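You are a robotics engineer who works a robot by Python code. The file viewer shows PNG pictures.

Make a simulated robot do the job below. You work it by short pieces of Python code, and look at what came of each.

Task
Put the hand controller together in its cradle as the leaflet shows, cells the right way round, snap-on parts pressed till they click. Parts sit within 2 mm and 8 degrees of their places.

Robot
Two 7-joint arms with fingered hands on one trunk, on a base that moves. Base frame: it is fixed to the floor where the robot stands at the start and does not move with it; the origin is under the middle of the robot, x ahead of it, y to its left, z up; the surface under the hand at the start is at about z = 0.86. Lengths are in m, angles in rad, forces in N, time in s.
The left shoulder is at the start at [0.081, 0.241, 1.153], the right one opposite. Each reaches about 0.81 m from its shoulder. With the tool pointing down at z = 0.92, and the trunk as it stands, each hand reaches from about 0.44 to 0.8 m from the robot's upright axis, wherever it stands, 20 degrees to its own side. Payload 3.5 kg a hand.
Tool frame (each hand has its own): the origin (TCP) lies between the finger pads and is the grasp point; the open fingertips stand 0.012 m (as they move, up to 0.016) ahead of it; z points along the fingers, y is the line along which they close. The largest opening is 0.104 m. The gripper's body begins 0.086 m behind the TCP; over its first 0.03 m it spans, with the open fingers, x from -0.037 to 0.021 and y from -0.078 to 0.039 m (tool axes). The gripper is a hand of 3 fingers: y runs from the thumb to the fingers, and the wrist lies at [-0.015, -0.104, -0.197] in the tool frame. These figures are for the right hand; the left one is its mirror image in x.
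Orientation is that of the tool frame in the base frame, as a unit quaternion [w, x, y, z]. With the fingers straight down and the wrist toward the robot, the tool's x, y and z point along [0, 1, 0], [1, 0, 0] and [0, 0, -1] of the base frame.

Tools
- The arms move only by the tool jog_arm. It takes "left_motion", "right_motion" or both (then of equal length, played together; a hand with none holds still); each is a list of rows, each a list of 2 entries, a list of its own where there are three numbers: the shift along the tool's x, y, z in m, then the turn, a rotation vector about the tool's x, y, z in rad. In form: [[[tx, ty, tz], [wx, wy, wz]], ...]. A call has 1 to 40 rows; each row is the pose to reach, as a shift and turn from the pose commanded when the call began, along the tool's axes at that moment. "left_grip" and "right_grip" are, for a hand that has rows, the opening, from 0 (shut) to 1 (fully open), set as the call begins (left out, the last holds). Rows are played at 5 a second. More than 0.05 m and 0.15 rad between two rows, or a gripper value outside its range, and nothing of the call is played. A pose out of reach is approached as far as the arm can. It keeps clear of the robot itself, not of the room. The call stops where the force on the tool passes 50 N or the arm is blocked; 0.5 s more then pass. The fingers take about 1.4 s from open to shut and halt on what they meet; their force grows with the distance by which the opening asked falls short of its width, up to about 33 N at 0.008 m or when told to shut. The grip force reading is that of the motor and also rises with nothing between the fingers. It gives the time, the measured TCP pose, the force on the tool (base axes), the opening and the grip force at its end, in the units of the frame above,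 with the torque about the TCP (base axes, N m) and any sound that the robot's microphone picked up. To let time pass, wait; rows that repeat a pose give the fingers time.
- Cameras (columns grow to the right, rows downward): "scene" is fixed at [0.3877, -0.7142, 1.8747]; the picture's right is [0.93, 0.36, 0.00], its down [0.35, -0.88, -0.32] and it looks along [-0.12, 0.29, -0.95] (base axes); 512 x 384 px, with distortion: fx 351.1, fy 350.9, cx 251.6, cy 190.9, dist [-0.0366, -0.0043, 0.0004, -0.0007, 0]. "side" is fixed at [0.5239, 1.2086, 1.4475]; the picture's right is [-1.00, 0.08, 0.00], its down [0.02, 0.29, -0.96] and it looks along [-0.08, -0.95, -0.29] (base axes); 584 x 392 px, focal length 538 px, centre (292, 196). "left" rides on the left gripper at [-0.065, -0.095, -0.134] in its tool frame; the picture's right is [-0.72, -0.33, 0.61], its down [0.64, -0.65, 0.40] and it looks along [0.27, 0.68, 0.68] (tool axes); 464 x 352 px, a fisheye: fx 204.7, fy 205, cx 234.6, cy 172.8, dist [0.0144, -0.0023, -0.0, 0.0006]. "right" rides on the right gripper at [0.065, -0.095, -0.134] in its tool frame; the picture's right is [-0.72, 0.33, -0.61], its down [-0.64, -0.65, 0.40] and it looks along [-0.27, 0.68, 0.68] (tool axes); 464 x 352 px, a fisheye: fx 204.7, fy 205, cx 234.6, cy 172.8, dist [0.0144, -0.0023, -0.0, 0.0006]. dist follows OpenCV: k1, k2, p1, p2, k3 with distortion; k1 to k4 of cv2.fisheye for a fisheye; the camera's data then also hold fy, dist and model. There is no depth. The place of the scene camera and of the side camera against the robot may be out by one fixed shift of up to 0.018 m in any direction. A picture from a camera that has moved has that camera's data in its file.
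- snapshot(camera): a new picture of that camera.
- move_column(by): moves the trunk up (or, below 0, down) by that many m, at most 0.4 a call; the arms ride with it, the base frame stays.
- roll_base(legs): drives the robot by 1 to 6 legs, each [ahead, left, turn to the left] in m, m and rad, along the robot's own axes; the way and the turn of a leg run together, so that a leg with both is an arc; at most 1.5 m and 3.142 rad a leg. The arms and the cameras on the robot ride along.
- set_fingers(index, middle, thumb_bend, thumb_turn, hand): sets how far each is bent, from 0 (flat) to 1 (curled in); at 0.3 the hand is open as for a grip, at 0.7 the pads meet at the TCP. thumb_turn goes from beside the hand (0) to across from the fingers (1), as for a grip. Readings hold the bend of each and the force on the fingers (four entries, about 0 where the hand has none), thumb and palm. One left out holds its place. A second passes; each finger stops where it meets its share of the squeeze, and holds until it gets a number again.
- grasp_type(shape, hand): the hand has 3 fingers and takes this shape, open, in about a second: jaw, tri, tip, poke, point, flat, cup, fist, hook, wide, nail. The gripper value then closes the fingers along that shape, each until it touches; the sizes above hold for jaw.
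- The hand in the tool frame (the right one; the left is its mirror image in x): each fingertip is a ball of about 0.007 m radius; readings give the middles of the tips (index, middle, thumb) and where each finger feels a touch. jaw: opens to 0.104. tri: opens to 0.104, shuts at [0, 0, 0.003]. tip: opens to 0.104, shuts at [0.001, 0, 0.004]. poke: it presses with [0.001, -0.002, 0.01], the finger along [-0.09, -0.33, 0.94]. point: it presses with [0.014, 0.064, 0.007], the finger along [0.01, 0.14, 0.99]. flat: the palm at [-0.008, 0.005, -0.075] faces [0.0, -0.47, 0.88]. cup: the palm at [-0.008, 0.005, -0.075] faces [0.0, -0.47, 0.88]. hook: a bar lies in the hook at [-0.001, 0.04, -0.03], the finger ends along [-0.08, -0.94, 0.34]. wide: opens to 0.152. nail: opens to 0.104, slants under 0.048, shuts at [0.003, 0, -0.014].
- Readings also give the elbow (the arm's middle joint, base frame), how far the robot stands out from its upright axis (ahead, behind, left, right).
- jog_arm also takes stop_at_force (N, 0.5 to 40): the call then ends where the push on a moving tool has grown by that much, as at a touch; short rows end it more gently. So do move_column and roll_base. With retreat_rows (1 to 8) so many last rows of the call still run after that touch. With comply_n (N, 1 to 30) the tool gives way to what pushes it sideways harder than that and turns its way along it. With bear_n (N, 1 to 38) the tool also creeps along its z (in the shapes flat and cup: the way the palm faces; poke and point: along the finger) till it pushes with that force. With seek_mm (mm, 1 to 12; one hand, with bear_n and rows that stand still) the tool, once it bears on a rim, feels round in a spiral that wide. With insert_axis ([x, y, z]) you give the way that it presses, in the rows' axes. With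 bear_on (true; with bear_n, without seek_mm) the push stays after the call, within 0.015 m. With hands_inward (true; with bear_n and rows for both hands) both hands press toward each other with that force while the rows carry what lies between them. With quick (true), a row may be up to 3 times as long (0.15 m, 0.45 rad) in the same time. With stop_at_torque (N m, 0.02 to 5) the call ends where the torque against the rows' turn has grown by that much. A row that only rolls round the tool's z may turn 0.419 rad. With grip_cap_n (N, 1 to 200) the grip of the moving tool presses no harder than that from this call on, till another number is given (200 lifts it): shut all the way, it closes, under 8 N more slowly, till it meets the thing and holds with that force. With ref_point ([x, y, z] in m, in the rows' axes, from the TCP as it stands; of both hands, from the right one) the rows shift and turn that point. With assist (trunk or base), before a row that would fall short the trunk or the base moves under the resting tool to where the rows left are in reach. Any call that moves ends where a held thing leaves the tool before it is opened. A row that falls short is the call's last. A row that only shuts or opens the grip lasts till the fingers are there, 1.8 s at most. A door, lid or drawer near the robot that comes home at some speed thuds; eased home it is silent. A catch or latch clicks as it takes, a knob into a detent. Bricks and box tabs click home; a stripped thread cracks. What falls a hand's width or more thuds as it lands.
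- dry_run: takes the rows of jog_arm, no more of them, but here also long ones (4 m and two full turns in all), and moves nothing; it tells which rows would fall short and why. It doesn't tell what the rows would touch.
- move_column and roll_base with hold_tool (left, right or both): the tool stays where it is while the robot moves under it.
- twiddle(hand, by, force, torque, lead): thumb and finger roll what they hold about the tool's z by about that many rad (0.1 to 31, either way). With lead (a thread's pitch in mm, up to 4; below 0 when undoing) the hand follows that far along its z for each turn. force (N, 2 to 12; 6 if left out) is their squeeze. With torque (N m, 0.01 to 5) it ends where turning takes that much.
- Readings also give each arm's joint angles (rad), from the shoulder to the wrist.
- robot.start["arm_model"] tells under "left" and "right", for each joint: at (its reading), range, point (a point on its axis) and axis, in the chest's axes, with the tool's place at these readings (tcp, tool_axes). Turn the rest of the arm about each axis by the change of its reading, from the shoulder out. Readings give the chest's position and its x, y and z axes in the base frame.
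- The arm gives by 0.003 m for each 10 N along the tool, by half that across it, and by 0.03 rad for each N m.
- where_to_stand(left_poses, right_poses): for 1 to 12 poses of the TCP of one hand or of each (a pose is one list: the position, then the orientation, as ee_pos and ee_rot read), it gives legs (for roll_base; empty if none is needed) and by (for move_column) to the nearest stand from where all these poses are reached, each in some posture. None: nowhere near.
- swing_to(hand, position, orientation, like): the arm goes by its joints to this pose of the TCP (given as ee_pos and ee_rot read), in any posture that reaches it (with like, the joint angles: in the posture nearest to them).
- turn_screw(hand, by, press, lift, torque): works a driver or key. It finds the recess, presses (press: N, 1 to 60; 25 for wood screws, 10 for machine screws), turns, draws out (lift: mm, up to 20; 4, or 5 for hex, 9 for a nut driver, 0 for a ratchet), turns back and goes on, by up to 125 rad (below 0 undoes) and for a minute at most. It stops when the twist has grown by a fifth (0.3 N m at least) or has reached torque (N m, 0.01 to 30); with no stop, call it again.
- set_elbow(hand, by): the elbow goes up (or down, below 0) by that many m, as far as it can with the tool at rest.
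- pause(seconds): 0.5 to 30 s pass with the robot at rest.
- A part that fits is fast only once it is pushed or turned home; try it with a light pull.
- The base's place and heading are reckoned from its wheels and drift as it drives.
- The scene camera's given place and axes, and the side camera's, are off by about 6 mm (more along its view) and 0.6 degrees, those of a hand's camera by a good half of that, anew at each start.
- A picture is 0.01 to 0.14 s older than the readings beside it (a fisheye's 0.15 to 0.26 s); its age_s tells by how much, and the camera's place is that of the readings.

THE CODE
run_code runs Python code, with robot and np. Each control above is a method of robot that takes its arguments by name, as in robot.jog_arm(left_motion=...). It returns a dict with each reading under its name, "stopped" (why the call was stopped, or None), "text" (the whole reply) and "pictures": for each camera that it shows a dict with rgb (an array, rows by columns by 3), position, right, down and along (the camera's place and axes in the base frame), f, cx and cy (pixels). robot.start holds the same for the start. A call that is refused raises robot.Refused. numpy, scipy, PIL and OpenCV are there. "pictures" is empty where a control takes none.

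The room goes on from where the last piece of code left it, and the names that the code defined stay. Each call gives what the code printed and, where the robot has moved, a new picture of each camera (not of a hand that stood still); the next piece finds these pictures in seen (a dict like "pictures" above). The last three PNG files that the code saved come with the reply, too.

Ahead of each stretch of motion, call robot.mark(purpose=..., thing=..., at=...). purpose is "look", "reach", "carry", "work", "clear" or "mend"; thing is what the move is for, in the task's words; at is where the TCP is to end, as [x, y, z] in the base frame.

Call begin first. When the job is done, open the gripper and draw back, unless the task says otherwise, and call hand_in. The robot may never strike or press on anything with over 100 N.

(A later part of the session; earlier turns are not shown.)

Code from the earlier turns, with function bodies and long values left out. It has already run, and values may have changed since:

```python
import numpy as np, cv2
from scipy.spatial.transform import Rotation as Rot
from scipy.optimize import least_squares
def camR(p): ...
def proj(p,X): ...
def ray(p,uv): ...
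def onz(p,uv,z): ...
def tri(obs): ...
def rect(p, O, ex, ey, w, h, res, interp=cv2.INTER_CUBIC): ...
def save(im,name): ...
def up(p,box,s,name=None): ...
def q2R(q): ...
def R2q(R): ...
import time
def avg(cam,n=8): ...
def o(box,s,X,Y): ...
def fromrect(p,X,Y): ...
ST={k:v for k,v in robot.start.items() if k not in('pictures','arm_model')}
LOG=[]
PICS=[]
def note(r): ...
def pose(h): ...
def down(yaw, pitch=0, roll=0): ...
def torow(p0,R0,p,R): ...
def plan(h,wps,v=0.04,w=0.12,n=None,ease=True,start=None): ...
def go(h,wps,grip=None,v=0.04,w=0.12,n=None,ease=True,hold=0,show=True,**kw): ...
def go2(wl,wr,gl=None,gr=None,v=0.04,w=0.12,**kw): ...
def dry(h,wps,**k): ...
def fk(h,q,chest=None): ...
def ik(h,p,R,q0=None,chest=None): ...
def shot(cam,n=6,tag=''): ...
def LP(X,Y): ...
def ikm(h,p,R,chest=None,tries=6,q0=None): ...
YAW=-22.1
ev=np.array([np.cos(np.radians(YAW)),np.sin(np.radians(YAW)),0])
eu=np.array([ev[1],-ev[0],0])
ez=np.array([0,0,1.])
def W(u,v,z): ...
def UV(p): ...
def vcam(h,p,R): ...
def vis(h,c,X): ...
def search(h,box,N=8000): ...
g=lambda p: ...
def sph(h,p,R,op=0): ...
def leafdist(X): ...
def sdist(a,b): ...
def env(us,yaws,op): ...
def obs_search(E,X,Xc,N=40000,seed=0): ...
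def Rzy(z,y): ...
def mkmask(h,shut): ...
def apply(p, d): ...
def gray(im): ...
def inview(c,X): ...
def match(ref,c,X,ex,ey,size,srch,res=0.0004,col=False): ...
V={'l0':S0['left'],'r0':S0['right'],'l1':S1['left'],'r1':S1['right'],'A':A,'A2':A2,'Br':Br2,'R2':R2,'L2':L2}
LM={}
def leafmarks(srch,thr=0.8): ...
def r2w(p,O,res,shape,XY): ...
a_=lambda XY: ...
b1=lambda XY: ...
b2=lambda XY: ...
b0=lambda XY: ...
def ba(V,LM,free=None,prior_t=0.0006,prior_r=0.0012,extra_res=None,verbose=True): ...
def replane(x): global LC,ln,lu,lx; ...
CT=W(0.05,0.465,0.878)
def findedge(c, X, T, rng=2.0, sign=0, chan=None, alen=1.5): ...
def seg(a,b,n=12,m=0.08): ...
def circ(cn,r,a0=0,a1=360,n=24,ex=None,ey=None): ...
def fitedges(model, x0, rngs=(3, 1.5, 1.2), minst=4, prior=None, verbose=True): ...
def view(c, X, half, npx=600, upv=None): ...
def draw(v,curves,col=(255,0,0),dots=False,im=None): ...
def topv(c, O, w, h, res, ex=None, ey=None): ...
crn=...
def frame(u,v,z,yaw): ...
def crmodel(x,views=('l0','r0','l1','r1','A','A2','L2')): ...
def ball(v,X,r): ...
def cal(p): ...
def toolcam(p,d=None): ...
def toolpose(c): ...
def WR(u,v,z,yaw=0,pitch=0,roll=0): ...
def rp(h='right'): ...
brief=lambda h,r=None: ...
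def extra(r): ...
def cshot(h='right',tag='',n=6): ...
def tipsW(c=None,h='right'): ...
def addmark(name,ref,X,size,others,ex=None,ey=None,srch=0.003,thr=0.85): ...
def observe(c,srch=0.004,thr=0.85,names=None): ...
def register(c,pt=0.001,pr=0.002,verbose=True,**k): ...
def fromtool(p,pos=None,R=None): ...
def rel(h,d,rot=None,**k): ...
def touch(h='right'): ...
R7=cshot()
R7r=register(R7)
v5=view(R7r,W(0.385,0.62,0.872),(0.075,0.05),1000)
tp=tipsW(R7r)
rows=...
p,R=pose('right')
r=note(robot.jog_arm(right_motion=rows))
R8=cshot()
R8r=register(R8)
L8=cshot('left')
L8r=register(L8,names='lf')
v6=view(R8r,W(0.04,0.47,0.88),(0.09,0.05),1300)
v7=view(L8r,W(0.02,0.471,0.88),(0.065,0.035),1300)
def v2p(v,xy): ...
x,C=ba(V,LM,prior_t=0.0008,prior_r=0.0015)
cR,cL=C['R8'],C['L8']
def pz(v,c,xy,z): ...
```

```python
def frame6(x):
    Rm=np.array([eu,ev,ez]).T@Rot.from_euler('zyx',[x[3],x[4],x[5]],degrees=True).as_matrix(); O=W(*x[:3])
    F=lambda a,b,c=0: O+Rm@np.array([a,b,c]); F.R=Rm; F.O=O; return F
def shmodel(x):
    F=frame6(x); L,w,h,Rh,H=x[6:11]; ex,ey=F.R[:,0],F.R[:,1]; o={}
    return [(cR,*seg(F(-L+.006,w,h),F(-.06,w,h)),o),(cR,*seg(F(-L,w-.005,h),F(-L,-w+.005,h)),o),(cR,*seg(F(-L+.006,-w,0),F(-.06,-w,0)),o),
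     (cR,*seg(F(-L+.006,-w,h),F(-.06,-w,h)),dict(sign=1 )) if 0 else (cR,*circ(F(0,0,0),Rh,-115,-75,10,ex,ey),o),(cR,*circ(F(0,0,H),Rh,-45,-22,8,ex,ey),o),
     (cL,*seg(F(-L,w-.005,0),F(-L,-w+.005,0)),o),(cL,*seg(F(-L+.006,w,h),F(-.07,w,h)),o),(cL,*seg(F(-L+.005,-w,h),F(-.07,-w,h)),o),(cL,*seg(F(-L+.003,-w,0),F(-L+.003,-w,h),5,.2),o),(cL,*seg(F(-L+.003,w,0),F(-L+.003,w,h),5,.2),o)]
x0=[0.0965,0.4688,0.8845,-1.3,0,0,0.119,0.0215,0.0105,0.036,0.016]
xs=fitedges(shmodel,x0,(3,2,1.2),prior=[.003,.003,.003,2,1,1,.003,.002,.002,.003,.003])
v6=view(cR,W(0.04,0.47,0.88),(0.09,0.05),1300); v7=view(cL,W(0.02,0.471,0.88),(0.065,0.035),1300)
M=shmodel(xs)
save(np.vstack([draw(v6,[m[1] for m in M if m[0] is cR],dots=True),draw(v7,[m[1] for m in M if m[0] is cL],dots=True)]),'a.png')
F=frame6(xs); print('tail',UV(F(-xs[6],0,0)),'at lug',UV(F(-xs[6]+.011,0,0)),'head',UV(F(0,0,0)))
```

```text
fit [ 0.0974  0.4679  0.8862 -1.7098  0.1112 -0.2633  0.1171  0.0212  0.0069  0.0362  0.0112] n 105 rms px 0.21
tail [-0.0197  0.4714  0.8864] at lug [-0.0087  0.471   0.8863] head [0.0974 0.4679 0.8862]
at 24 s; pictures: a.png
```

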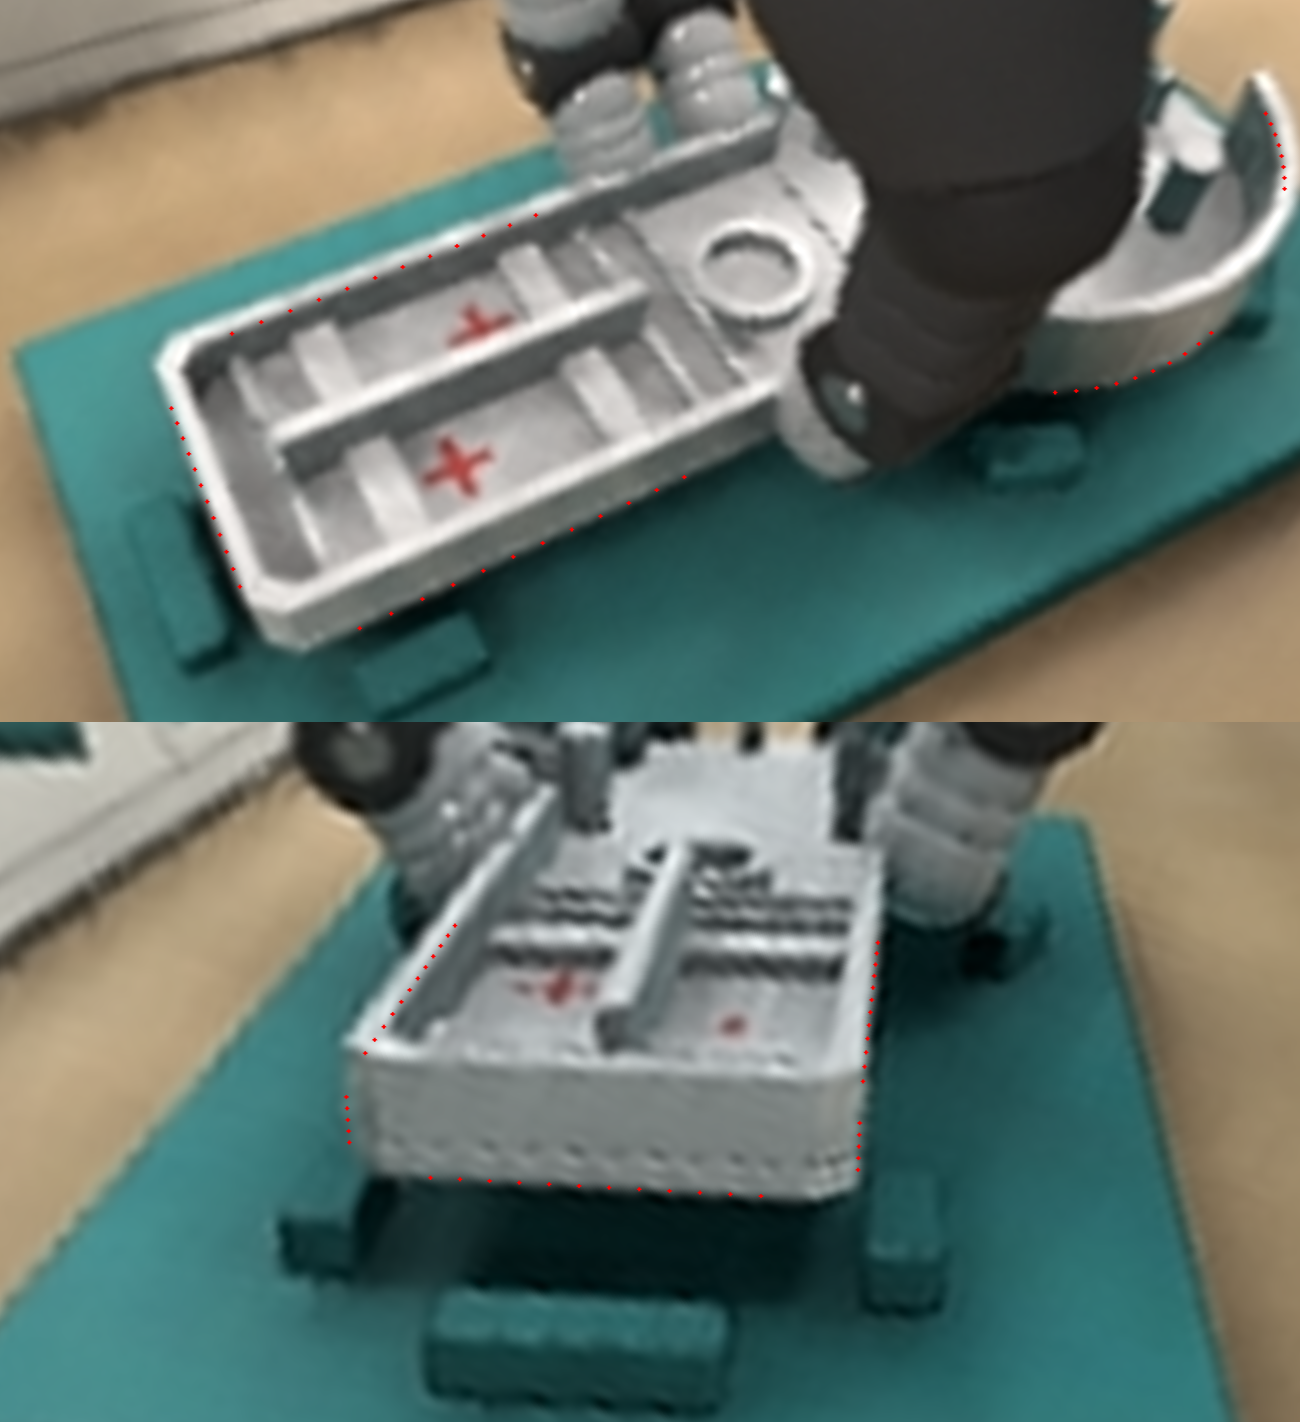

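```python
lib7=r'''
def E(c,XT,ins,chan=(1,0,0),alen=1.5):
    # edge whose 'ins' side (3D point or points) is higher in chan
    X,T=XT; uv=proj(c,X); t=proj(c,X+T*1e-4)-uv; n=np.c_[-t[:,1],t[:,0]]
    s=np.sign(((proj(c,np.broadcast_to(ins,X.shape))-uv)*n).sum(1)); s[s==0]=1
    return (c,X,T*s[:,None],dict(sign=1,chan=chan,alen=alen))
'''
open('lib7.py','w').write(lib7); exec(lib7)
def shmodel(x):
    F=frame6(x); L,w,h,Rh,H=x[6:11]; ex,ey=F.R[:,0],F.R[:,1]; m=F(-.08,0,h/2); hc=F(0,0,H/2)
    return [E(cR,seg(F(-L+.006,w,h),F(-.06,w,h)),m),E(cR,seg(F(-L,w-.005,h),F(-L,-w+.005,h)),m),E(cR,seg(F(-L+.006,-w,0),F(-.06,-w,0)),m),
     E(cR,circ(F(0,0,0),Rh,-115,-75,10,ex,ey),hc),E(cR,circ(F(0,0,H),Rh,-50,-25,8,ex,ey),hc),
     E(cL,seg(F(-L,w-.005,0),F(-L,-w+.005,0)),m),E(cL,seg(F(-L+.006,w,h),F(-.08,w,h)),m),E(cL,seg(F(-L+.005,-w,h),F(-.07,-w,h)),m),E(cL,seg(F(-L+.003,-w,0),F(-L+.003,-w,h),5,.2),m),E(cL,seg(F(-L+.003,w,0),F(-L+.003,w,h),5,.2),m),
     E(cL,seg(F(-L,w-.005,h),F(-L,-w+.005,h)),F(-L+.003,0,h))]
xs=fitedges(shmodel,x0,(3,2,1.2),prior=[.003,.003,.003,2,1,1,.003,.002,.002,.003,.003])
M=shmodel(xs)
save(cv2.resize(np.vstack([draw(v6,[m[1] for m in M if m[0] is cR],dots=True),draw(v7,[m[1] for m in M if m[0] is cL],dots=True)]),None,fx=.7,fy=.7,interpolation=cv2.INTER_AREA),'a.png')
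F=frame6(xs); print('tail',UV(F(-xs[6],0,0)),'at lug',UV(F(-xs[6]+.011,0,0)),'head',UV(F(0,0,0)))
# lug centres with the new calibration
LUG={}
for k,a in {'tail':(98,292),'far':(218,165),'near':(212,427),'FL':(650,117),'FR':(880,165),'NR':(875,458),'NL':(637,495)}.items(): LUG[k]=a
vA=topv(C['A'],W(0.057,0.471,0.8783),0.2,0.11,0.00016); save(vA['rgb'],'b.png')
```

```text
fit [ 0.0976  0.4676  0.8867 -1.7842 -0.0938 -0.0661  0.1177  0.0212  0.0103  0.0362  0.0148] n 123 rms px 0.12
tail [-0.02    0.4712  0.8865] at lug [-0.009   0.4709  0.8866] head [0.0976 0.4676 0.8867]
at 24 s; pictures: a.png, b.png
```

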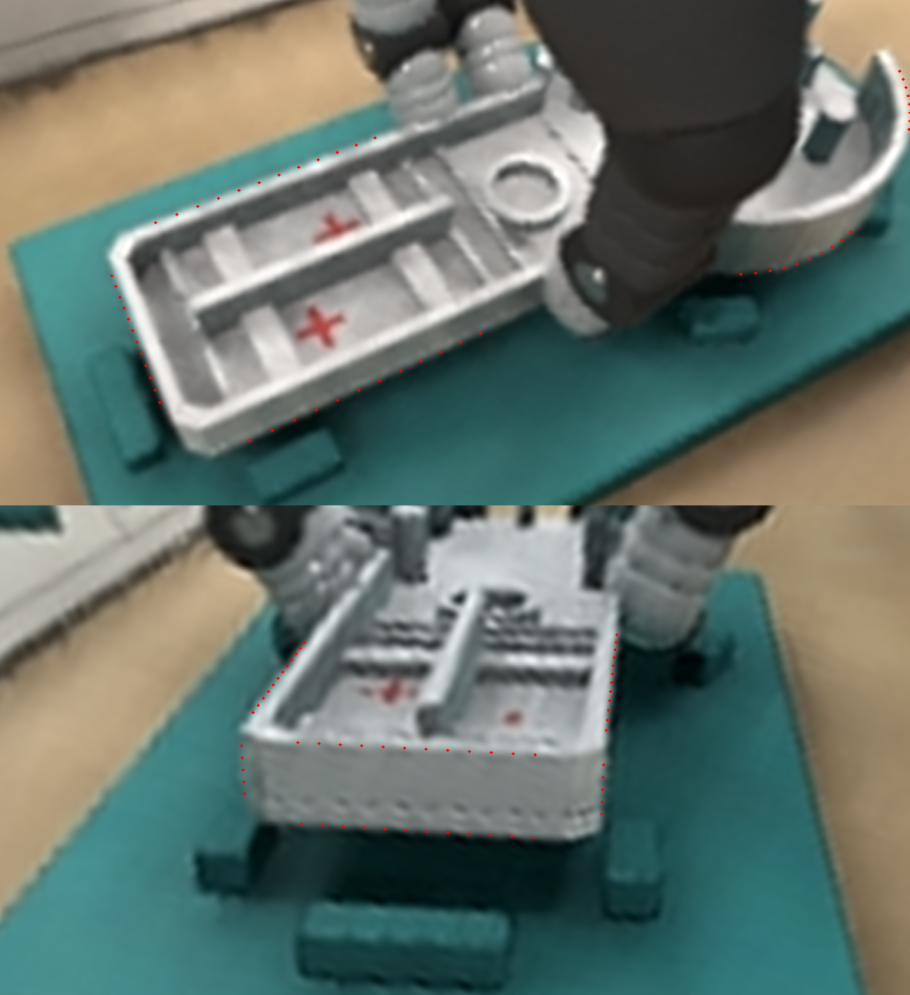

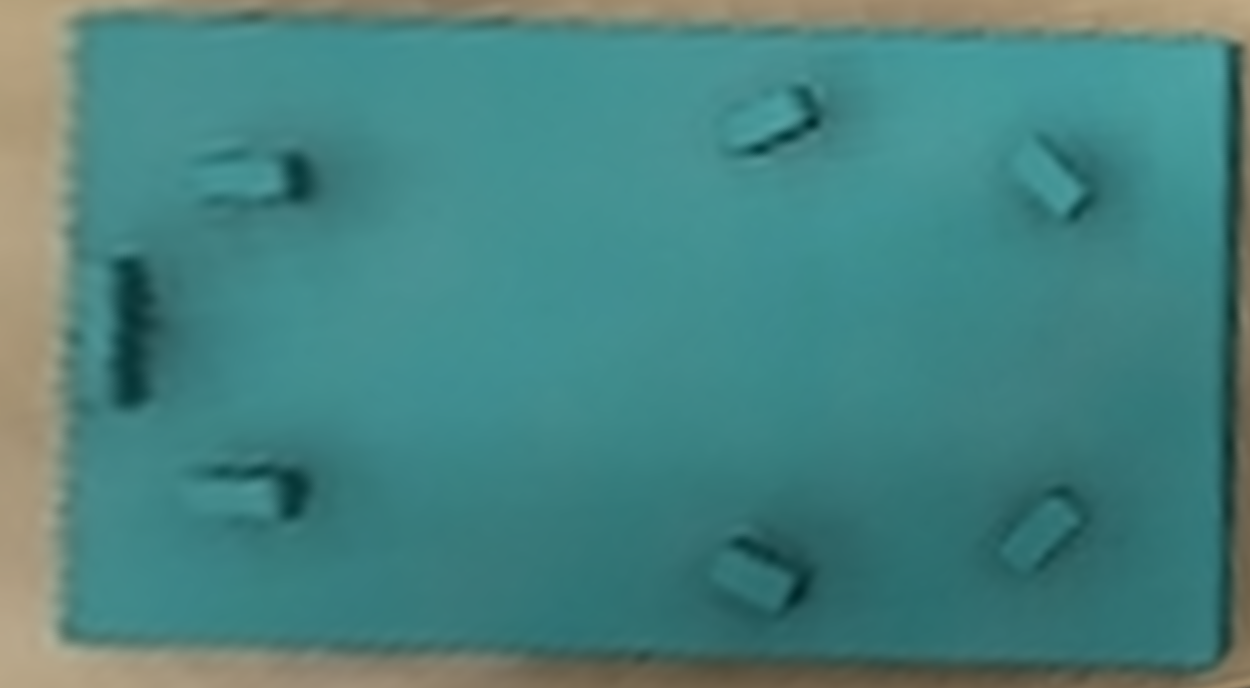

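```python
def rows_rel(ds,rot=0,h='right'):
    p,R=pose(h); out=[]
    for d in ds:
        a=d[3] if len(d)>3 else rot
        out.append(torow(p,R,p+W(*d[:3]),Rot.from_rotvec(ez*np.radians(a)).as_matrix()@R))
    return out
def jr(ds,rot=0,grip=None,h='right',**k):
    if grip is not None: k[h+'_grip']=float(grip)
    r=note(robot.jog_arm(**{h+'_motion':rows_rel(ds,rot,h)},**k)); rp(h); extra(r); return r
jr([(-0.0027,0.0011,-0.003)]+[(-0.0027,0.0011,-z) for z in(0.006,0.009,0.012,0.015,0.018)],rot=0.5,stop_at_force=3); touch()
cR=register(cshot()); cL0=cL; cL=cshot('left'); cL.update({k:cL0[k] for k in('position','right','down','along')})
x0=xs.copy(); x0[:4]+=[-0.0027,0.0015,toolpose(cR)[0][2]-0.8954,0.5]
xs2=fitedges(shmodel,x0,(2,1.5,1.2),prior=[.003,.003,.003,2,1,1,.0002,.0002,.0002,.0002,.0002])
v6=view(cR,W(0.05,0.47,0.88),(0.1,0.05),1100); v7=view(cL,W(0.02,0.471,0.875),(0.065,0.035),1100)
save(np.vstack([v6['rgb'],v7['rgb']]),'a.png')
```

```text
right t 25.5 uvz [0.0474 0.4716 0.8913] yaw -0.74 tilt [0.0011 0.0017] F [0.7 0.4 0.7] open 0.0346 gf 12.0 ff [7.5, 4.1, 0.1, 0.1, 11.3, 0.0] stop stopped in row 4 (right hand): the force on the tool changed by as much as was asked; the commanded pose now lies on the row's line, as far along as the tool got
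   | stopped in row 4 (right hand): the force on the tool changed by as much as was asked; the commanded pose now lies on the row's line, as far along as the tool got
touch [[0.0057, 0.0205, 0.0037], [-0.0104, 0.0196, 0.0043], [-0.0001, -0.022, 0.0037]] tips [[0.0055, 0.0251, 0.004], [-0.0102, 0.0246, 0.0042], [-0.0001, -0.0273, 0.0028]]
reg n 58 rms px 0.08 d [-0.9 -0.1  0.2 -0.4 -0.4  0.6] tcp [0.0458 0.4718 0.89  ]
fit [0.0948 0.4716 0.8794 0.4064 1.292  0.6754 0.1176 0.0211 0.0098 0.0361 0.0149] n 101 rms px 0.27
at 26 s; pictures: scene, right, side, a.png
```

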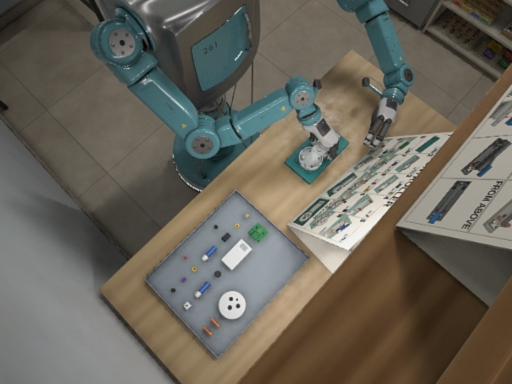

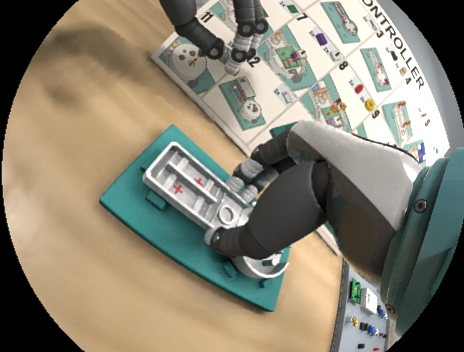

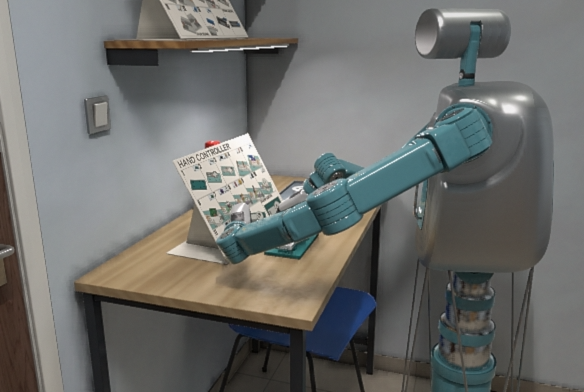

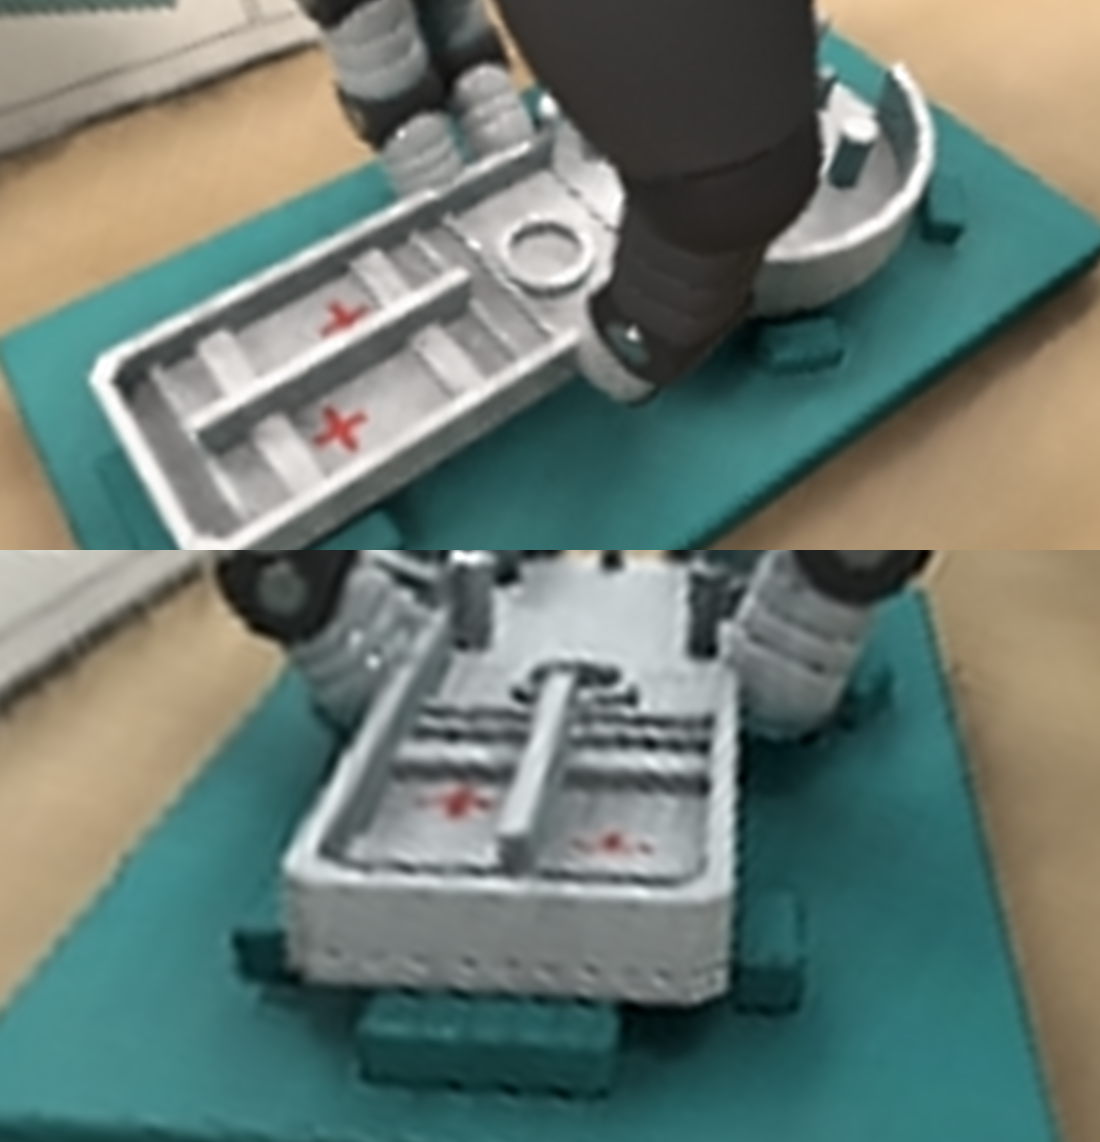

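```python
c2=register(cshot()); print(c2['age_s'],UV(toolpose(cal(PICS[-1]))[0]))
print([ (p['cam'],round(float(p['sd']),2),p['age_s']) for p in PICS[-8:]])
c3=register(cal(V['R8'])|{'mask':R8['mask']})
for nm,c in(('now',c2),('R8',C['R8'])):
    v=topv(c,W(0.057,0.471,0.8783),0.21,0.12,0.00018); save(v['rgb'],{'now':'a.png','R8':'b.png'}[nm])
```

```text
reg n 58 rms px 0.08 d [-0.9 -0.1  0.2 -0.3 -0.4  0.6] tcp [0.0458 0.4718 0.89  ]
0.161 [0.0465 0.4721 0.8908]
[('right', 4.33, 0.163), ('right', 6.27, 0.176), ('right', 2.41, 0.165), ('right', 3.56, 0.173), ('left', 4.37, 0.194), ('right', 4.58, 0.161), ('left', 3.15, 0.183), ('right', 2.55, 0.161)]
reg n 61 rms px 0.10 d [ 0.6  0.5  0.3 -1.1  0.9 -0.8] tcp [0.0516 0.4701 0.8955]
at 26 s; pictures: a.png, b.png
```

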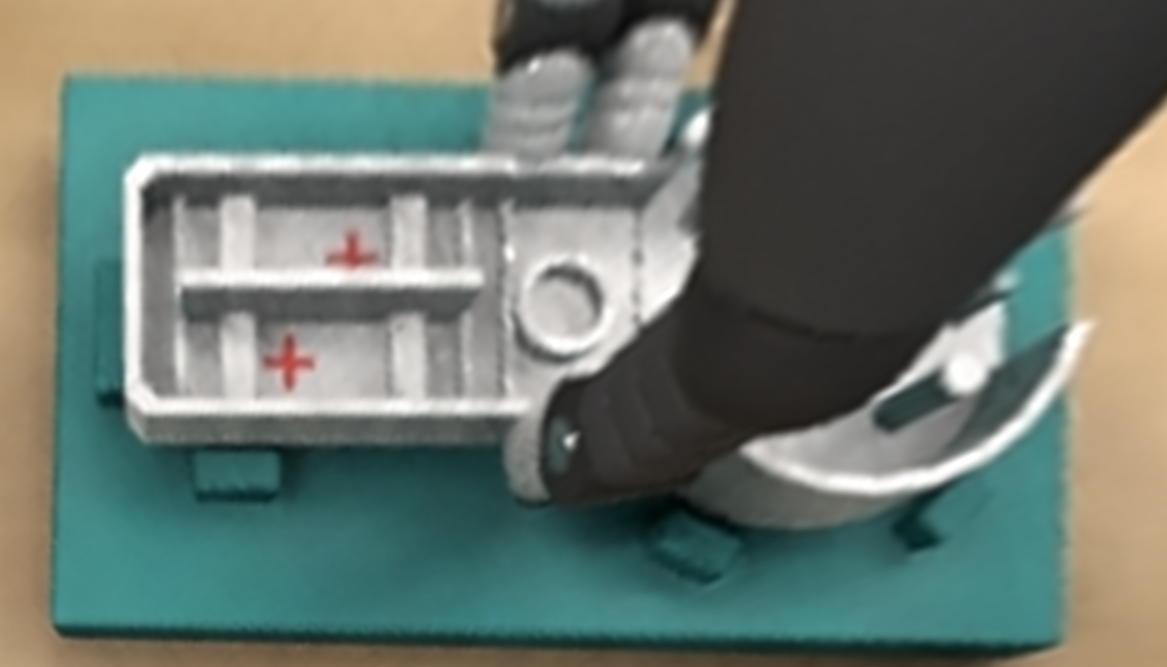

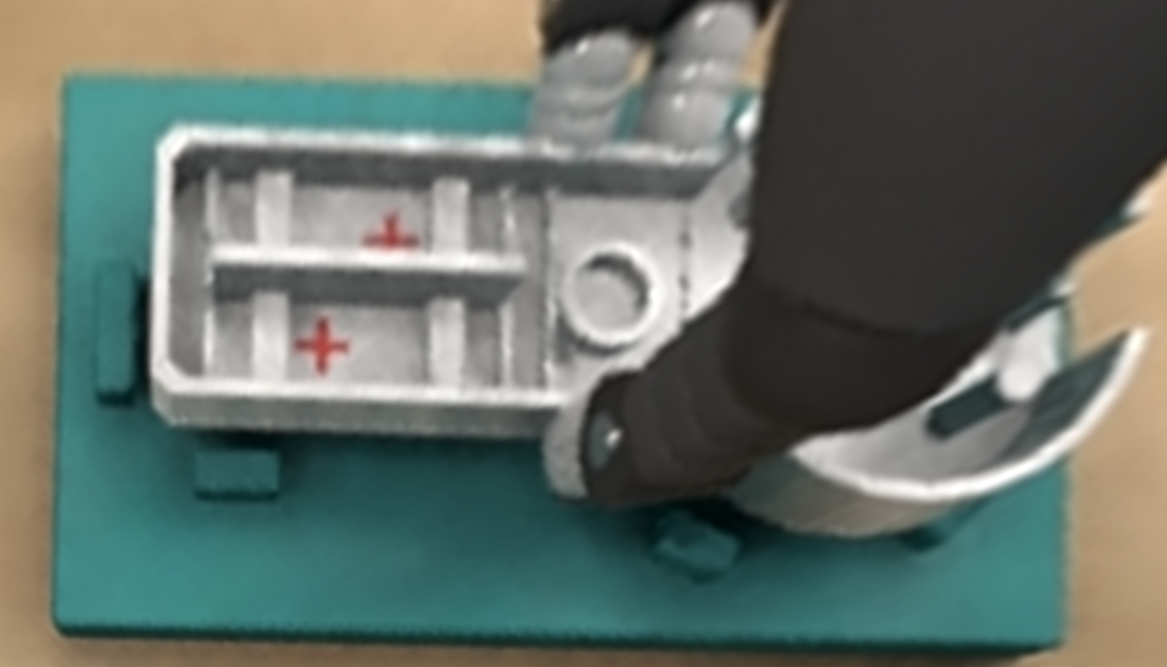

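```python
def ang(R):
    B=np.array([eu,ev,ez]); return np.r_[np.degrees(np.arctan2(R[1,1],R[0,1]))-YAW,np.degrees(UV(R[:,2])[:2])]
def carry6(x,c0,c1):
    p0,R0=toolpose(c0); p1,R1=toolpose(c1); F=frame6(x); D=R1@R0.T; O=p1+D@(F.O-p0); Rm=np.array([eu,ev,ez])@D@F.R
    y=np.array(x,float); y[:3]=UV(O); y[3:6]=Rot.from_matrix(Rm).as_euler('zyx',degrees=True); return y
for nm,c in(('R8',C['R8']),('now',c2)):
    print(nm,'reg',UV(toolpose(c)[0]),ang(toolpose(c)[1]),'read',UV(c['st']['right_ee_pos']),ang(q2R(c['st']['right_ee_rot'])),c['st']['right_joint angles'],c['st']['chest position'])
x0=carry6(xs,C['R8'],c2); print(x0[:6]); cR=c2
xs2=fitedges(shmodel,x0,(1.5,1.5,1.2),prior=[.003,.003,.003,2,1,1,.0002,.0002,.0002,.0002,.0002])
F=frame6(xs2); print('tail',UV(F(-xs[6],0,0)),'at lug',UV(F(-xs[6]+.011,0,0)),'head',UV(F(0,0,0)))
M=shmodel(xs2); v6=view(cR,W(0.05,0.47,0.88),(0.1,0.055),1000); v7=view(cL,W(0.02,0.471,0.875),(0.065,0.035),1000)
save(np.vstack([draw(v6,[m[1] for m in M if m[0] is cR],dots=True),draw(v7,[m[1] for m in M if m[0] is cL],dots=True)]),'a.png')
```

```text
R8 reg [0.0516 0.4702 0.8954] [-1.3295  0.0392 -0.1694] read [0.0506 0.471  0.8956] [-1.3145  0.1886 -0.1301] [0.789, -0.01, -1.004, 1.611, 0.024, -1.646, 1.011] [-0.0129, -0.0806, 1.2367]
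now reg [0.0458 0.4718 0.89  ] [-0.7768 -0.0737 -0.0532] read [0.0474 0.4716 0.8913] [-0.7423  0.0646  0.0947] [0.787, -0.017, -1.007, 1.59, 0.021, -1.623, 1.007] [-0.0131, -0.0806, 1.2367]
[ 0.0918  0.4697  0.8812 -1.2317  0.0202  0.0507]
fit [ 0.0928  0.4712  0.8815  0.0715 -0.7505  0.9225  0.1176  0.0212  0.0102  0.0363  0.0147] n 123 rms px 0.22
tail [-0.0249  0.4711  0.8799] at lug [-0.0139  0.4711  0.8801] head [0.0928 0.4712 0.8815]
at 26 s; pictures: a.png
```

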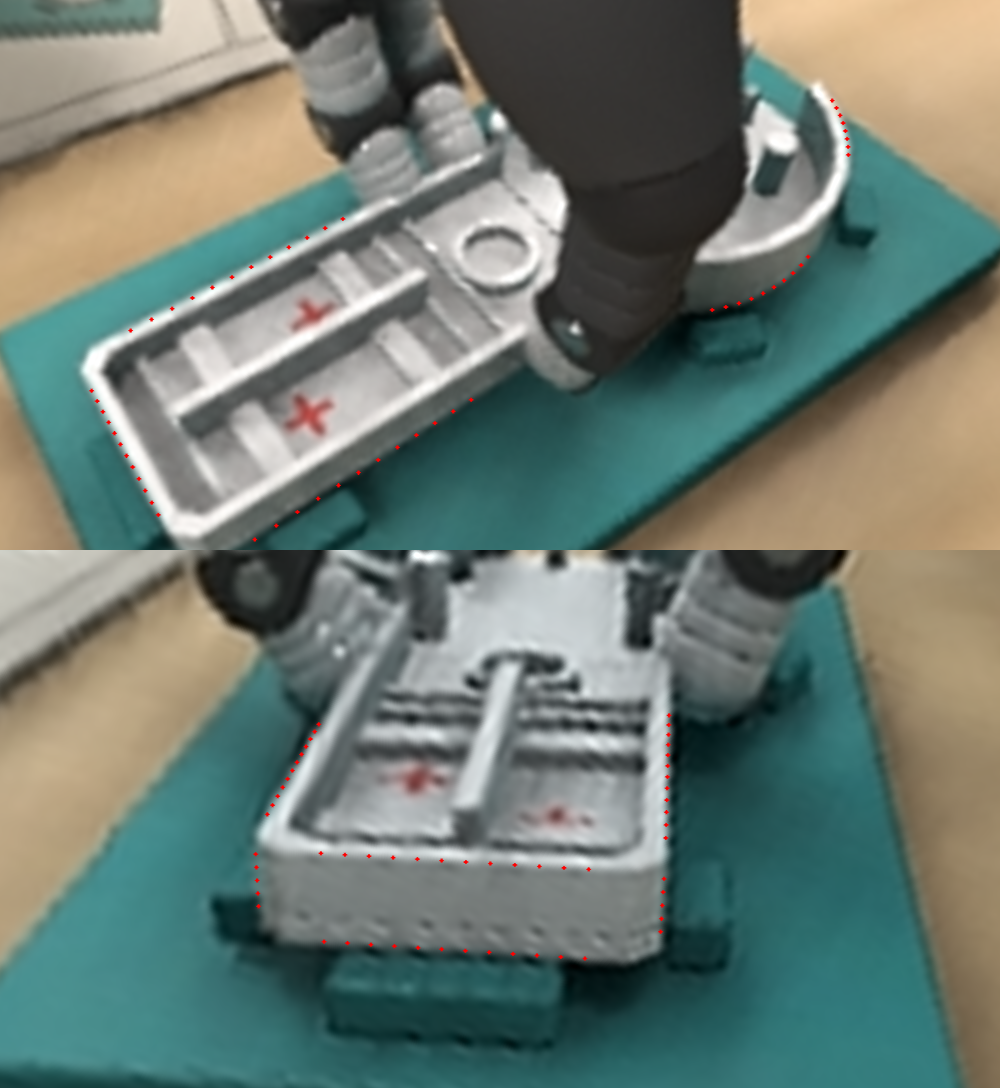

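```python
lib8=r'''
def lkreg(p,ref,X,verbose=True):
    # p: new picture from about the pose of ref (a registered picture); X static points
    a=np.clip(gray(ref['rgb']),0,255); b=gray(p['rgb'])
    def nz(i):
        m=cv2.GaussianBlur(i,(0,0),4); return np.clip(128+(i-m)/(m+20)*300,0,255).astype(np.uint8)
    uv=proj(ref,X).astype(np.float32); ok=(np.hypot(uv[:,0]-234,uv[:,1]-173)<218)&(uv[:,1]>8)&(uv[:,1]<344); X=X[ok]; uv=uv[ok]
    q,st,er=cv2.calcOpticalFlowPyrLK(nz(a),nz(b),uv.reshape(-1,1,2),None,winSize=(13,13),maxLevel=1,criteria=(3,50,0.001)); q=q.reshape(-1,2); ok=(st.ravel()>0)&(er.ravel()<8)
    X,q=X[ok],q[ok]; c0=dict(p); c0.update({k:ref[k] for k in('position','right','down','along')})
    s=least_squares(lambda d:np.r_[((proj(apply(c0,d),X)-q)/0.1).ravel(),d[:3]/0.001,d[3:]/0.002],np.zeros(6),loss='cauchy',f_scale=1.5,x_scale=[1e-3]*6)
    if verbose: print('lk n',len(X),'med flow',np.median(q-uv[ok],0).round(2),'med res %.2f'%(0.1*np.median(abs(s.fun[:-6]))),'d',(s.x*1000).round(2))
    return apply(c0,s.x)
'''
open('lib8.py','w').write(lib8); exec(lib8)
ml=mkmask('left',True)
def staticpts(ref):
    X=np.array([l['X'] for k,l in LM.items() if k.startswith('lf')]); uv=np.clip(np.round(proj(ref,X)).astype(int),0,[463,351]); X=X[cv2.erode(ml,np.ones((15,15),np.uint8))[uv[:,1],uv[:,0]]>0]
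    return np.vstack([X,[W(-0.038,0.4215,0.871),W(-0.038,0.4215,0.862),W(-0.037,0.524,0.871),W(-0.037,0.524,0.862),W(0.152,0.418,0.871),W(-0.03,0.4595,0.872),W(-0.03,0.4835,0.872),W(-0.012,0.443,0.872),W(0.3155,0.37,0.874),W(0.3155,0.37,0.862)]])
LREF=C['L8']; LX=staticpts(LREF)
cL=lkreg(cshot('left'),LREF,LX); _=lkreg(V['L2'],LREF,LX)
xs2=fitedges(shmodel,xs2,(1.5,1.2),prior=[.003,.003,.003,2,1,1,.0002,.0002,.0002,.0002,.0002])
F=frame6(xs2); print('tail',UV(F(-xs[6],0,0)),'at lug',UV(F(-xs[6]+.011,0,0)),'head',UV(F(0,0,0)))
```

```text
lk n 62 med flow [ 0.02 -0.03] med res 0.01 d [-0.04  0.09  0.1   0.11  0.03 -0.01]
lk n 34 med flow [-0.05  0.21] med res 0.06 d [ 0.03 -0.06  0.05  1.26  0.42  2.4 ]
fit [ 0.0928  0.4712  0.8815  0.046  -0.7807  0.9071  0.1175  0.0212  0.0102  0.0364  0.0146] n 123 rms px 0.19
tail [-0.0249  0.4712  0.8799] at lug [-0.0139  0.4712  0.8801] head [0.0928 0.4712 0.8815]
at 26 s; pictures: none, as the robot has not moved
```

```python
def both(wait=0.6):
    global cR,cL
    time.sleep(wait)
    cR=register(cshot()); cL=lkreg(cshot('left'),LREF,LX,False); print('   reg ang',ang(toolpose(cR)[1]).round(2),'cam',UV(toolpose(cal(PICS[-2]))[0]))
cp=cR
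jr([(0.0021,-0.001,-0.0005)],rot=-1.2); touch(); both()
xs3=fitedges(shmodel,carry6(xs2,cp,cR),(1.5,1.5,1.2),prior=[.003,.003,.003,2,1,1,.0002,.0002,.0002,.0002,.0002])
F=frame6(xs3); print('tail',UV(F(-xs[6],0,0)),'at lug',UV(F(-xs[6]+.011,0,0)),'head',UV(F(0,0,0)))
```

```text
right t 26.1 uvz [0.0493 0.4707 0.8895] yaw -1.82 tilt [0. 0.] F [ 0.2 -0.1 -0.7] open 0.0346 gf 12.7 ff [7.5, 4.0, 0.1, 0.0, 11.4, 0.1] stop None
touch [[0.0059, 0.0196, 0.0042], [-0.0102, 0.021, 0.0038], [-0.0002, -0.022, 0.003]] tips [[0.0055, 0.0251, 0.004], [-0.0097, 0.0259, 0.004], [-0.0001, -0.0273, 0.0028]]
reg n 59 rms px 0.07 d [-1.6 -1.1 -1.3  3.1 -2.6  1.2] tcp [0.047  0.4711 0.8898]
   reg ang [-1.71 -0.08  0.04] cam [0.0499 0.4714 0.8896]
fit [ 0.0937  0.4702  0.8813 -0.4634 -0.7378  0.9676  0.1175  0.0212  0.0103  0.0364  0.0146] n 123 rms px 0.18
tail [-0.024   0.4711  0.8798] at lug [-0.013   0.4711  0.88  ] head [0.0937 0.4702 0.8813]
at 26 s; pictures: scene, side
```

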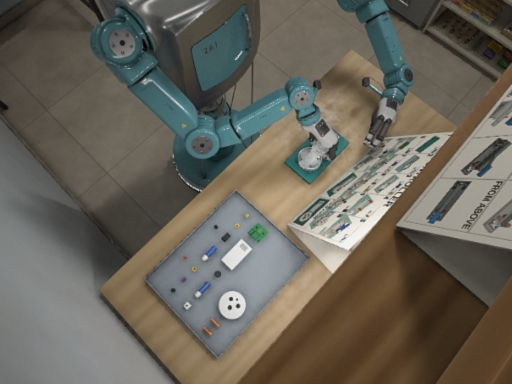

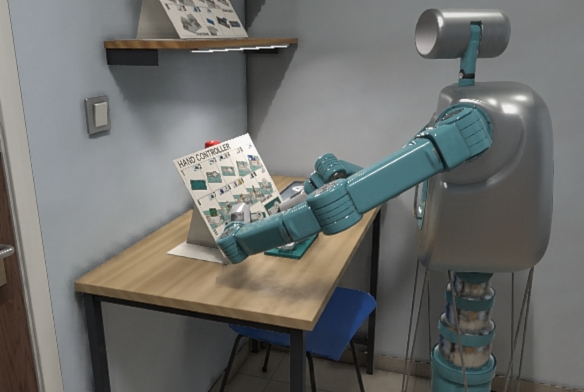

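```python
r=note(robot.pause(seconds=0.5)); rp(); both(0)
xs3=fitedges(shmodel,xs3,(1.5,1.5,1.2),prior=[.003,.003,.003,2,1,1,.0002,.0002,.0002,.0002,.0002])
F=frame6(xs3); print('tail',UV(F(-xs[6],0,0)),'at lug',UV(F(-xs[6]+.011,0,0)),'head',UV(F(0,0,0)))
```

```text
right t 26.6 uvz [0.0494 0.4709 0.8896] yaw -1.82 tilt [0. 0.] F [ 0.1 -0.5 -1.4] open 0.0346 gf 12.2 ff [7.4, 4.0, 0.1, 0.0, 11.4, 0.0] stop None
reg n 59 rms px 0.21 d [-1.7 -0.2 -0.3 -0.2 -2.6  1.1] tcp [0.0481 0.4708 0.8887]
   reg ang [-1.82 -0.03 -0.1 ] cam [0.0499 0.4716 0.8898]
fit [ 0.0948  0.4696  0.8794 -0.7905 -0.0031  0.334   0.1175  0.0212  0.0103  0.0364  0.0144] n 123 rms px 0.27
tail [-0.0229  0.4712  0.8794] at lug [-0.0119  0.471   0.8794] head [0.0948 0.4696 0.8794]
at 27 s; pictures: scene, side
```

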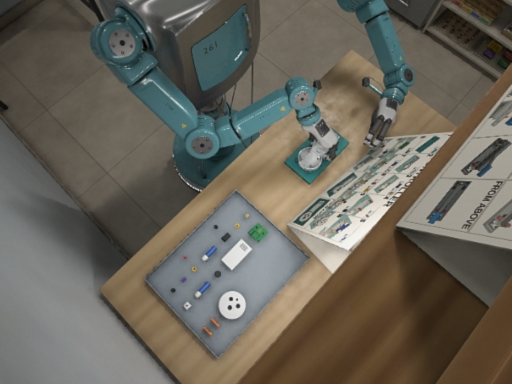

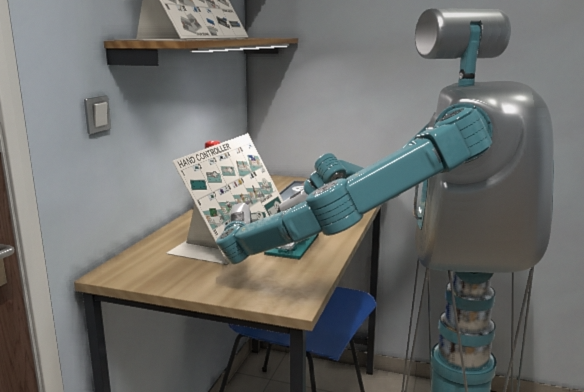

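```python
both(0); print([round(float(p['sd']),2) for p in PICS[-4:]])
xs3=fitedges(shmodel,xs3,(1.5,1.5,1.2),prior=[.003,.003,.003,2,1,1,.0002,.0002,.0002,.0002,.0002])
F=frame6(xs3); print('tail',UV(F(-xs[6],0,0)),'at lug',UV(F(-xs[6]+.011,0,0)),'head',UV(F(0,0,0)))
res=[(k,(proj(cR,LM[k]['X'])-uv)) for k,uv in cR['obs'].items()]; print([(k,r_.round(1).tolist()) for k,r_ in res if np.abs(r_).max()>0.3])
M=shmodel(xs3); v6=view(cR,W(0.05,0.47,0.88),(0.1,0.06),1000); v7=view(cL,W(0.02,0.471,0.875),(0.065,0.035),1000)
save(np.vstack([draw(v6,[m[1] for m in M if m[0] is cR],dots=True),draw(v7,[m[1] for m in M if m[0] is cL],dots=True)]),'a.png')
```

```text
reg n 59 rms px 0.20 d [-1.7 -0.2 -0.3 -0.2 -2.7  1.1] tcp [0.0481 0.4708 0.8887]
   reg ang [-1.82 -0.03 -0.1 ] cam [0.0499 0.4716 0.8898]
[4.02, 5.75, 4.08, 4.31]
fit [ 0.0948  0.4695  0.8794 -0.8143 -0.0167  0.2552  0.1175  0.0212  0.0103  0.0364  0.0143] n 123 rms px 0.27
tail [-0.0229  0.4712  0.8794] at lug [-0.0119  0.471   0.8794] head [0.0948 0.4695 0.8794]
[('lf19', [-0.2, -0.3]), ('lf90', [0.5, 2.0])]
at 27 s; pictures: a.png
```

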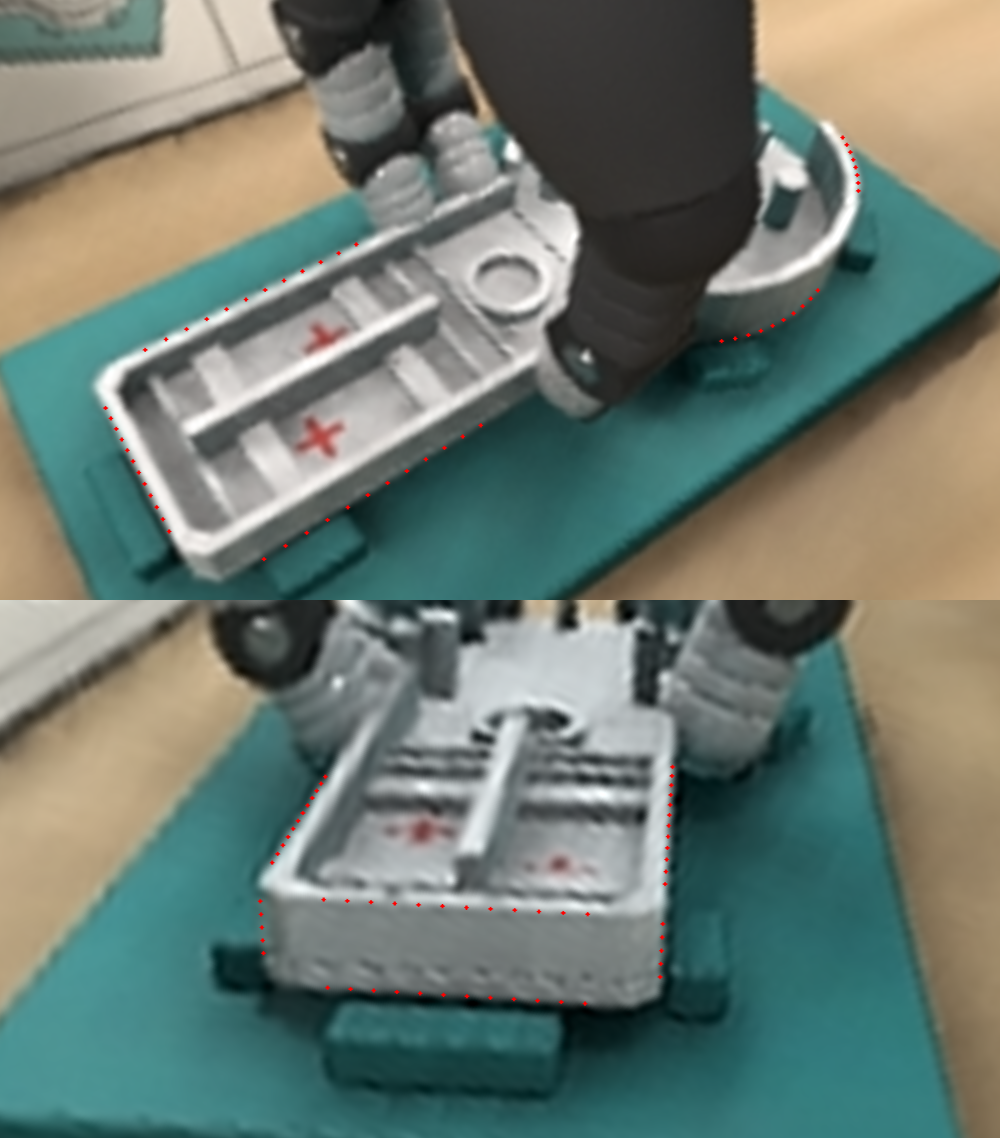

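```python
cp=cR
jr([(0,0.0001,-z) for z in(0.002,0.004,0.006,0.008,0.0095,0.011)],rot=-0.2,stop_at_force=4); touch(); both(0)
xs4=fitedges(shmodel,carry6(xs3,cp,cR),(1.5,1.5,1.2),prior=[.003,.003,.003,2,1,1,.0002,.0002,.0002,.0002,.0002])
F=frame6(xs4); print('tail',UV(F(-xs[6],0,0)),'head',UV(F(0,0,0)))
v6=view(cR,W(0.05,0.47,0.875),(0.1,0.06),1000); v7=view(cL,W(0.02,0.471,0.872),(0.065,0.035),1000)
save(np.vstack([v6['rgb'],v7['rgb']]),'a.png')
```

```text
right t 28.2 uvz [0.0487 0.4698 0.8854] yaw -2.30 tilt [ 0.0016 -0.0011] F [0.3 1.3 0.2] open 0.0359 gf 12.1 ff [7.6, 5.2, 0.1, 0.1, 11.4, 0.1] stop stopped in row 5 (right hand): the force on the tool changed by as much as was asked; the commanded pose now lies on the row's line, as far along as the tool got
   | stopped in row 5 (right hand): the force on the tool changed by as much as was asked; the commanded pose now lies on the row's line, as far along as the tool got
touch [[0.0057, 0.0203, 0.004], [-0.0103, 0.0202, 0.0047], [0.0009, -0.0214, 0.0031]] tips [[0.0055, 0.0251, 0.004], [-0.0097, 0.0259, 0.004], [0.0007, -0.0269, 0.0034]]
reg n 60 rms px 0.10 d [-2.2  0.1  0.3 -2.6 -1.9 -1.1] tcp [0.0478 0.4702 0.8832]
   reg ang [-2.25 -0.03 -0.07] cam [0.0492 0.4713 0.8851]
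fit [ 0.0945  0.4685  0.8754 -1.3794 -1.0126  0.2561  0.1175  0.0212  0.0096  0.0364  0.0143] n 115 rms px 0.19
tail [-0.0232  0.4713  0.8733] head [0.0945 0.4685 0.8754]
at 28 s; pictures: scene, right, side, a.png
```

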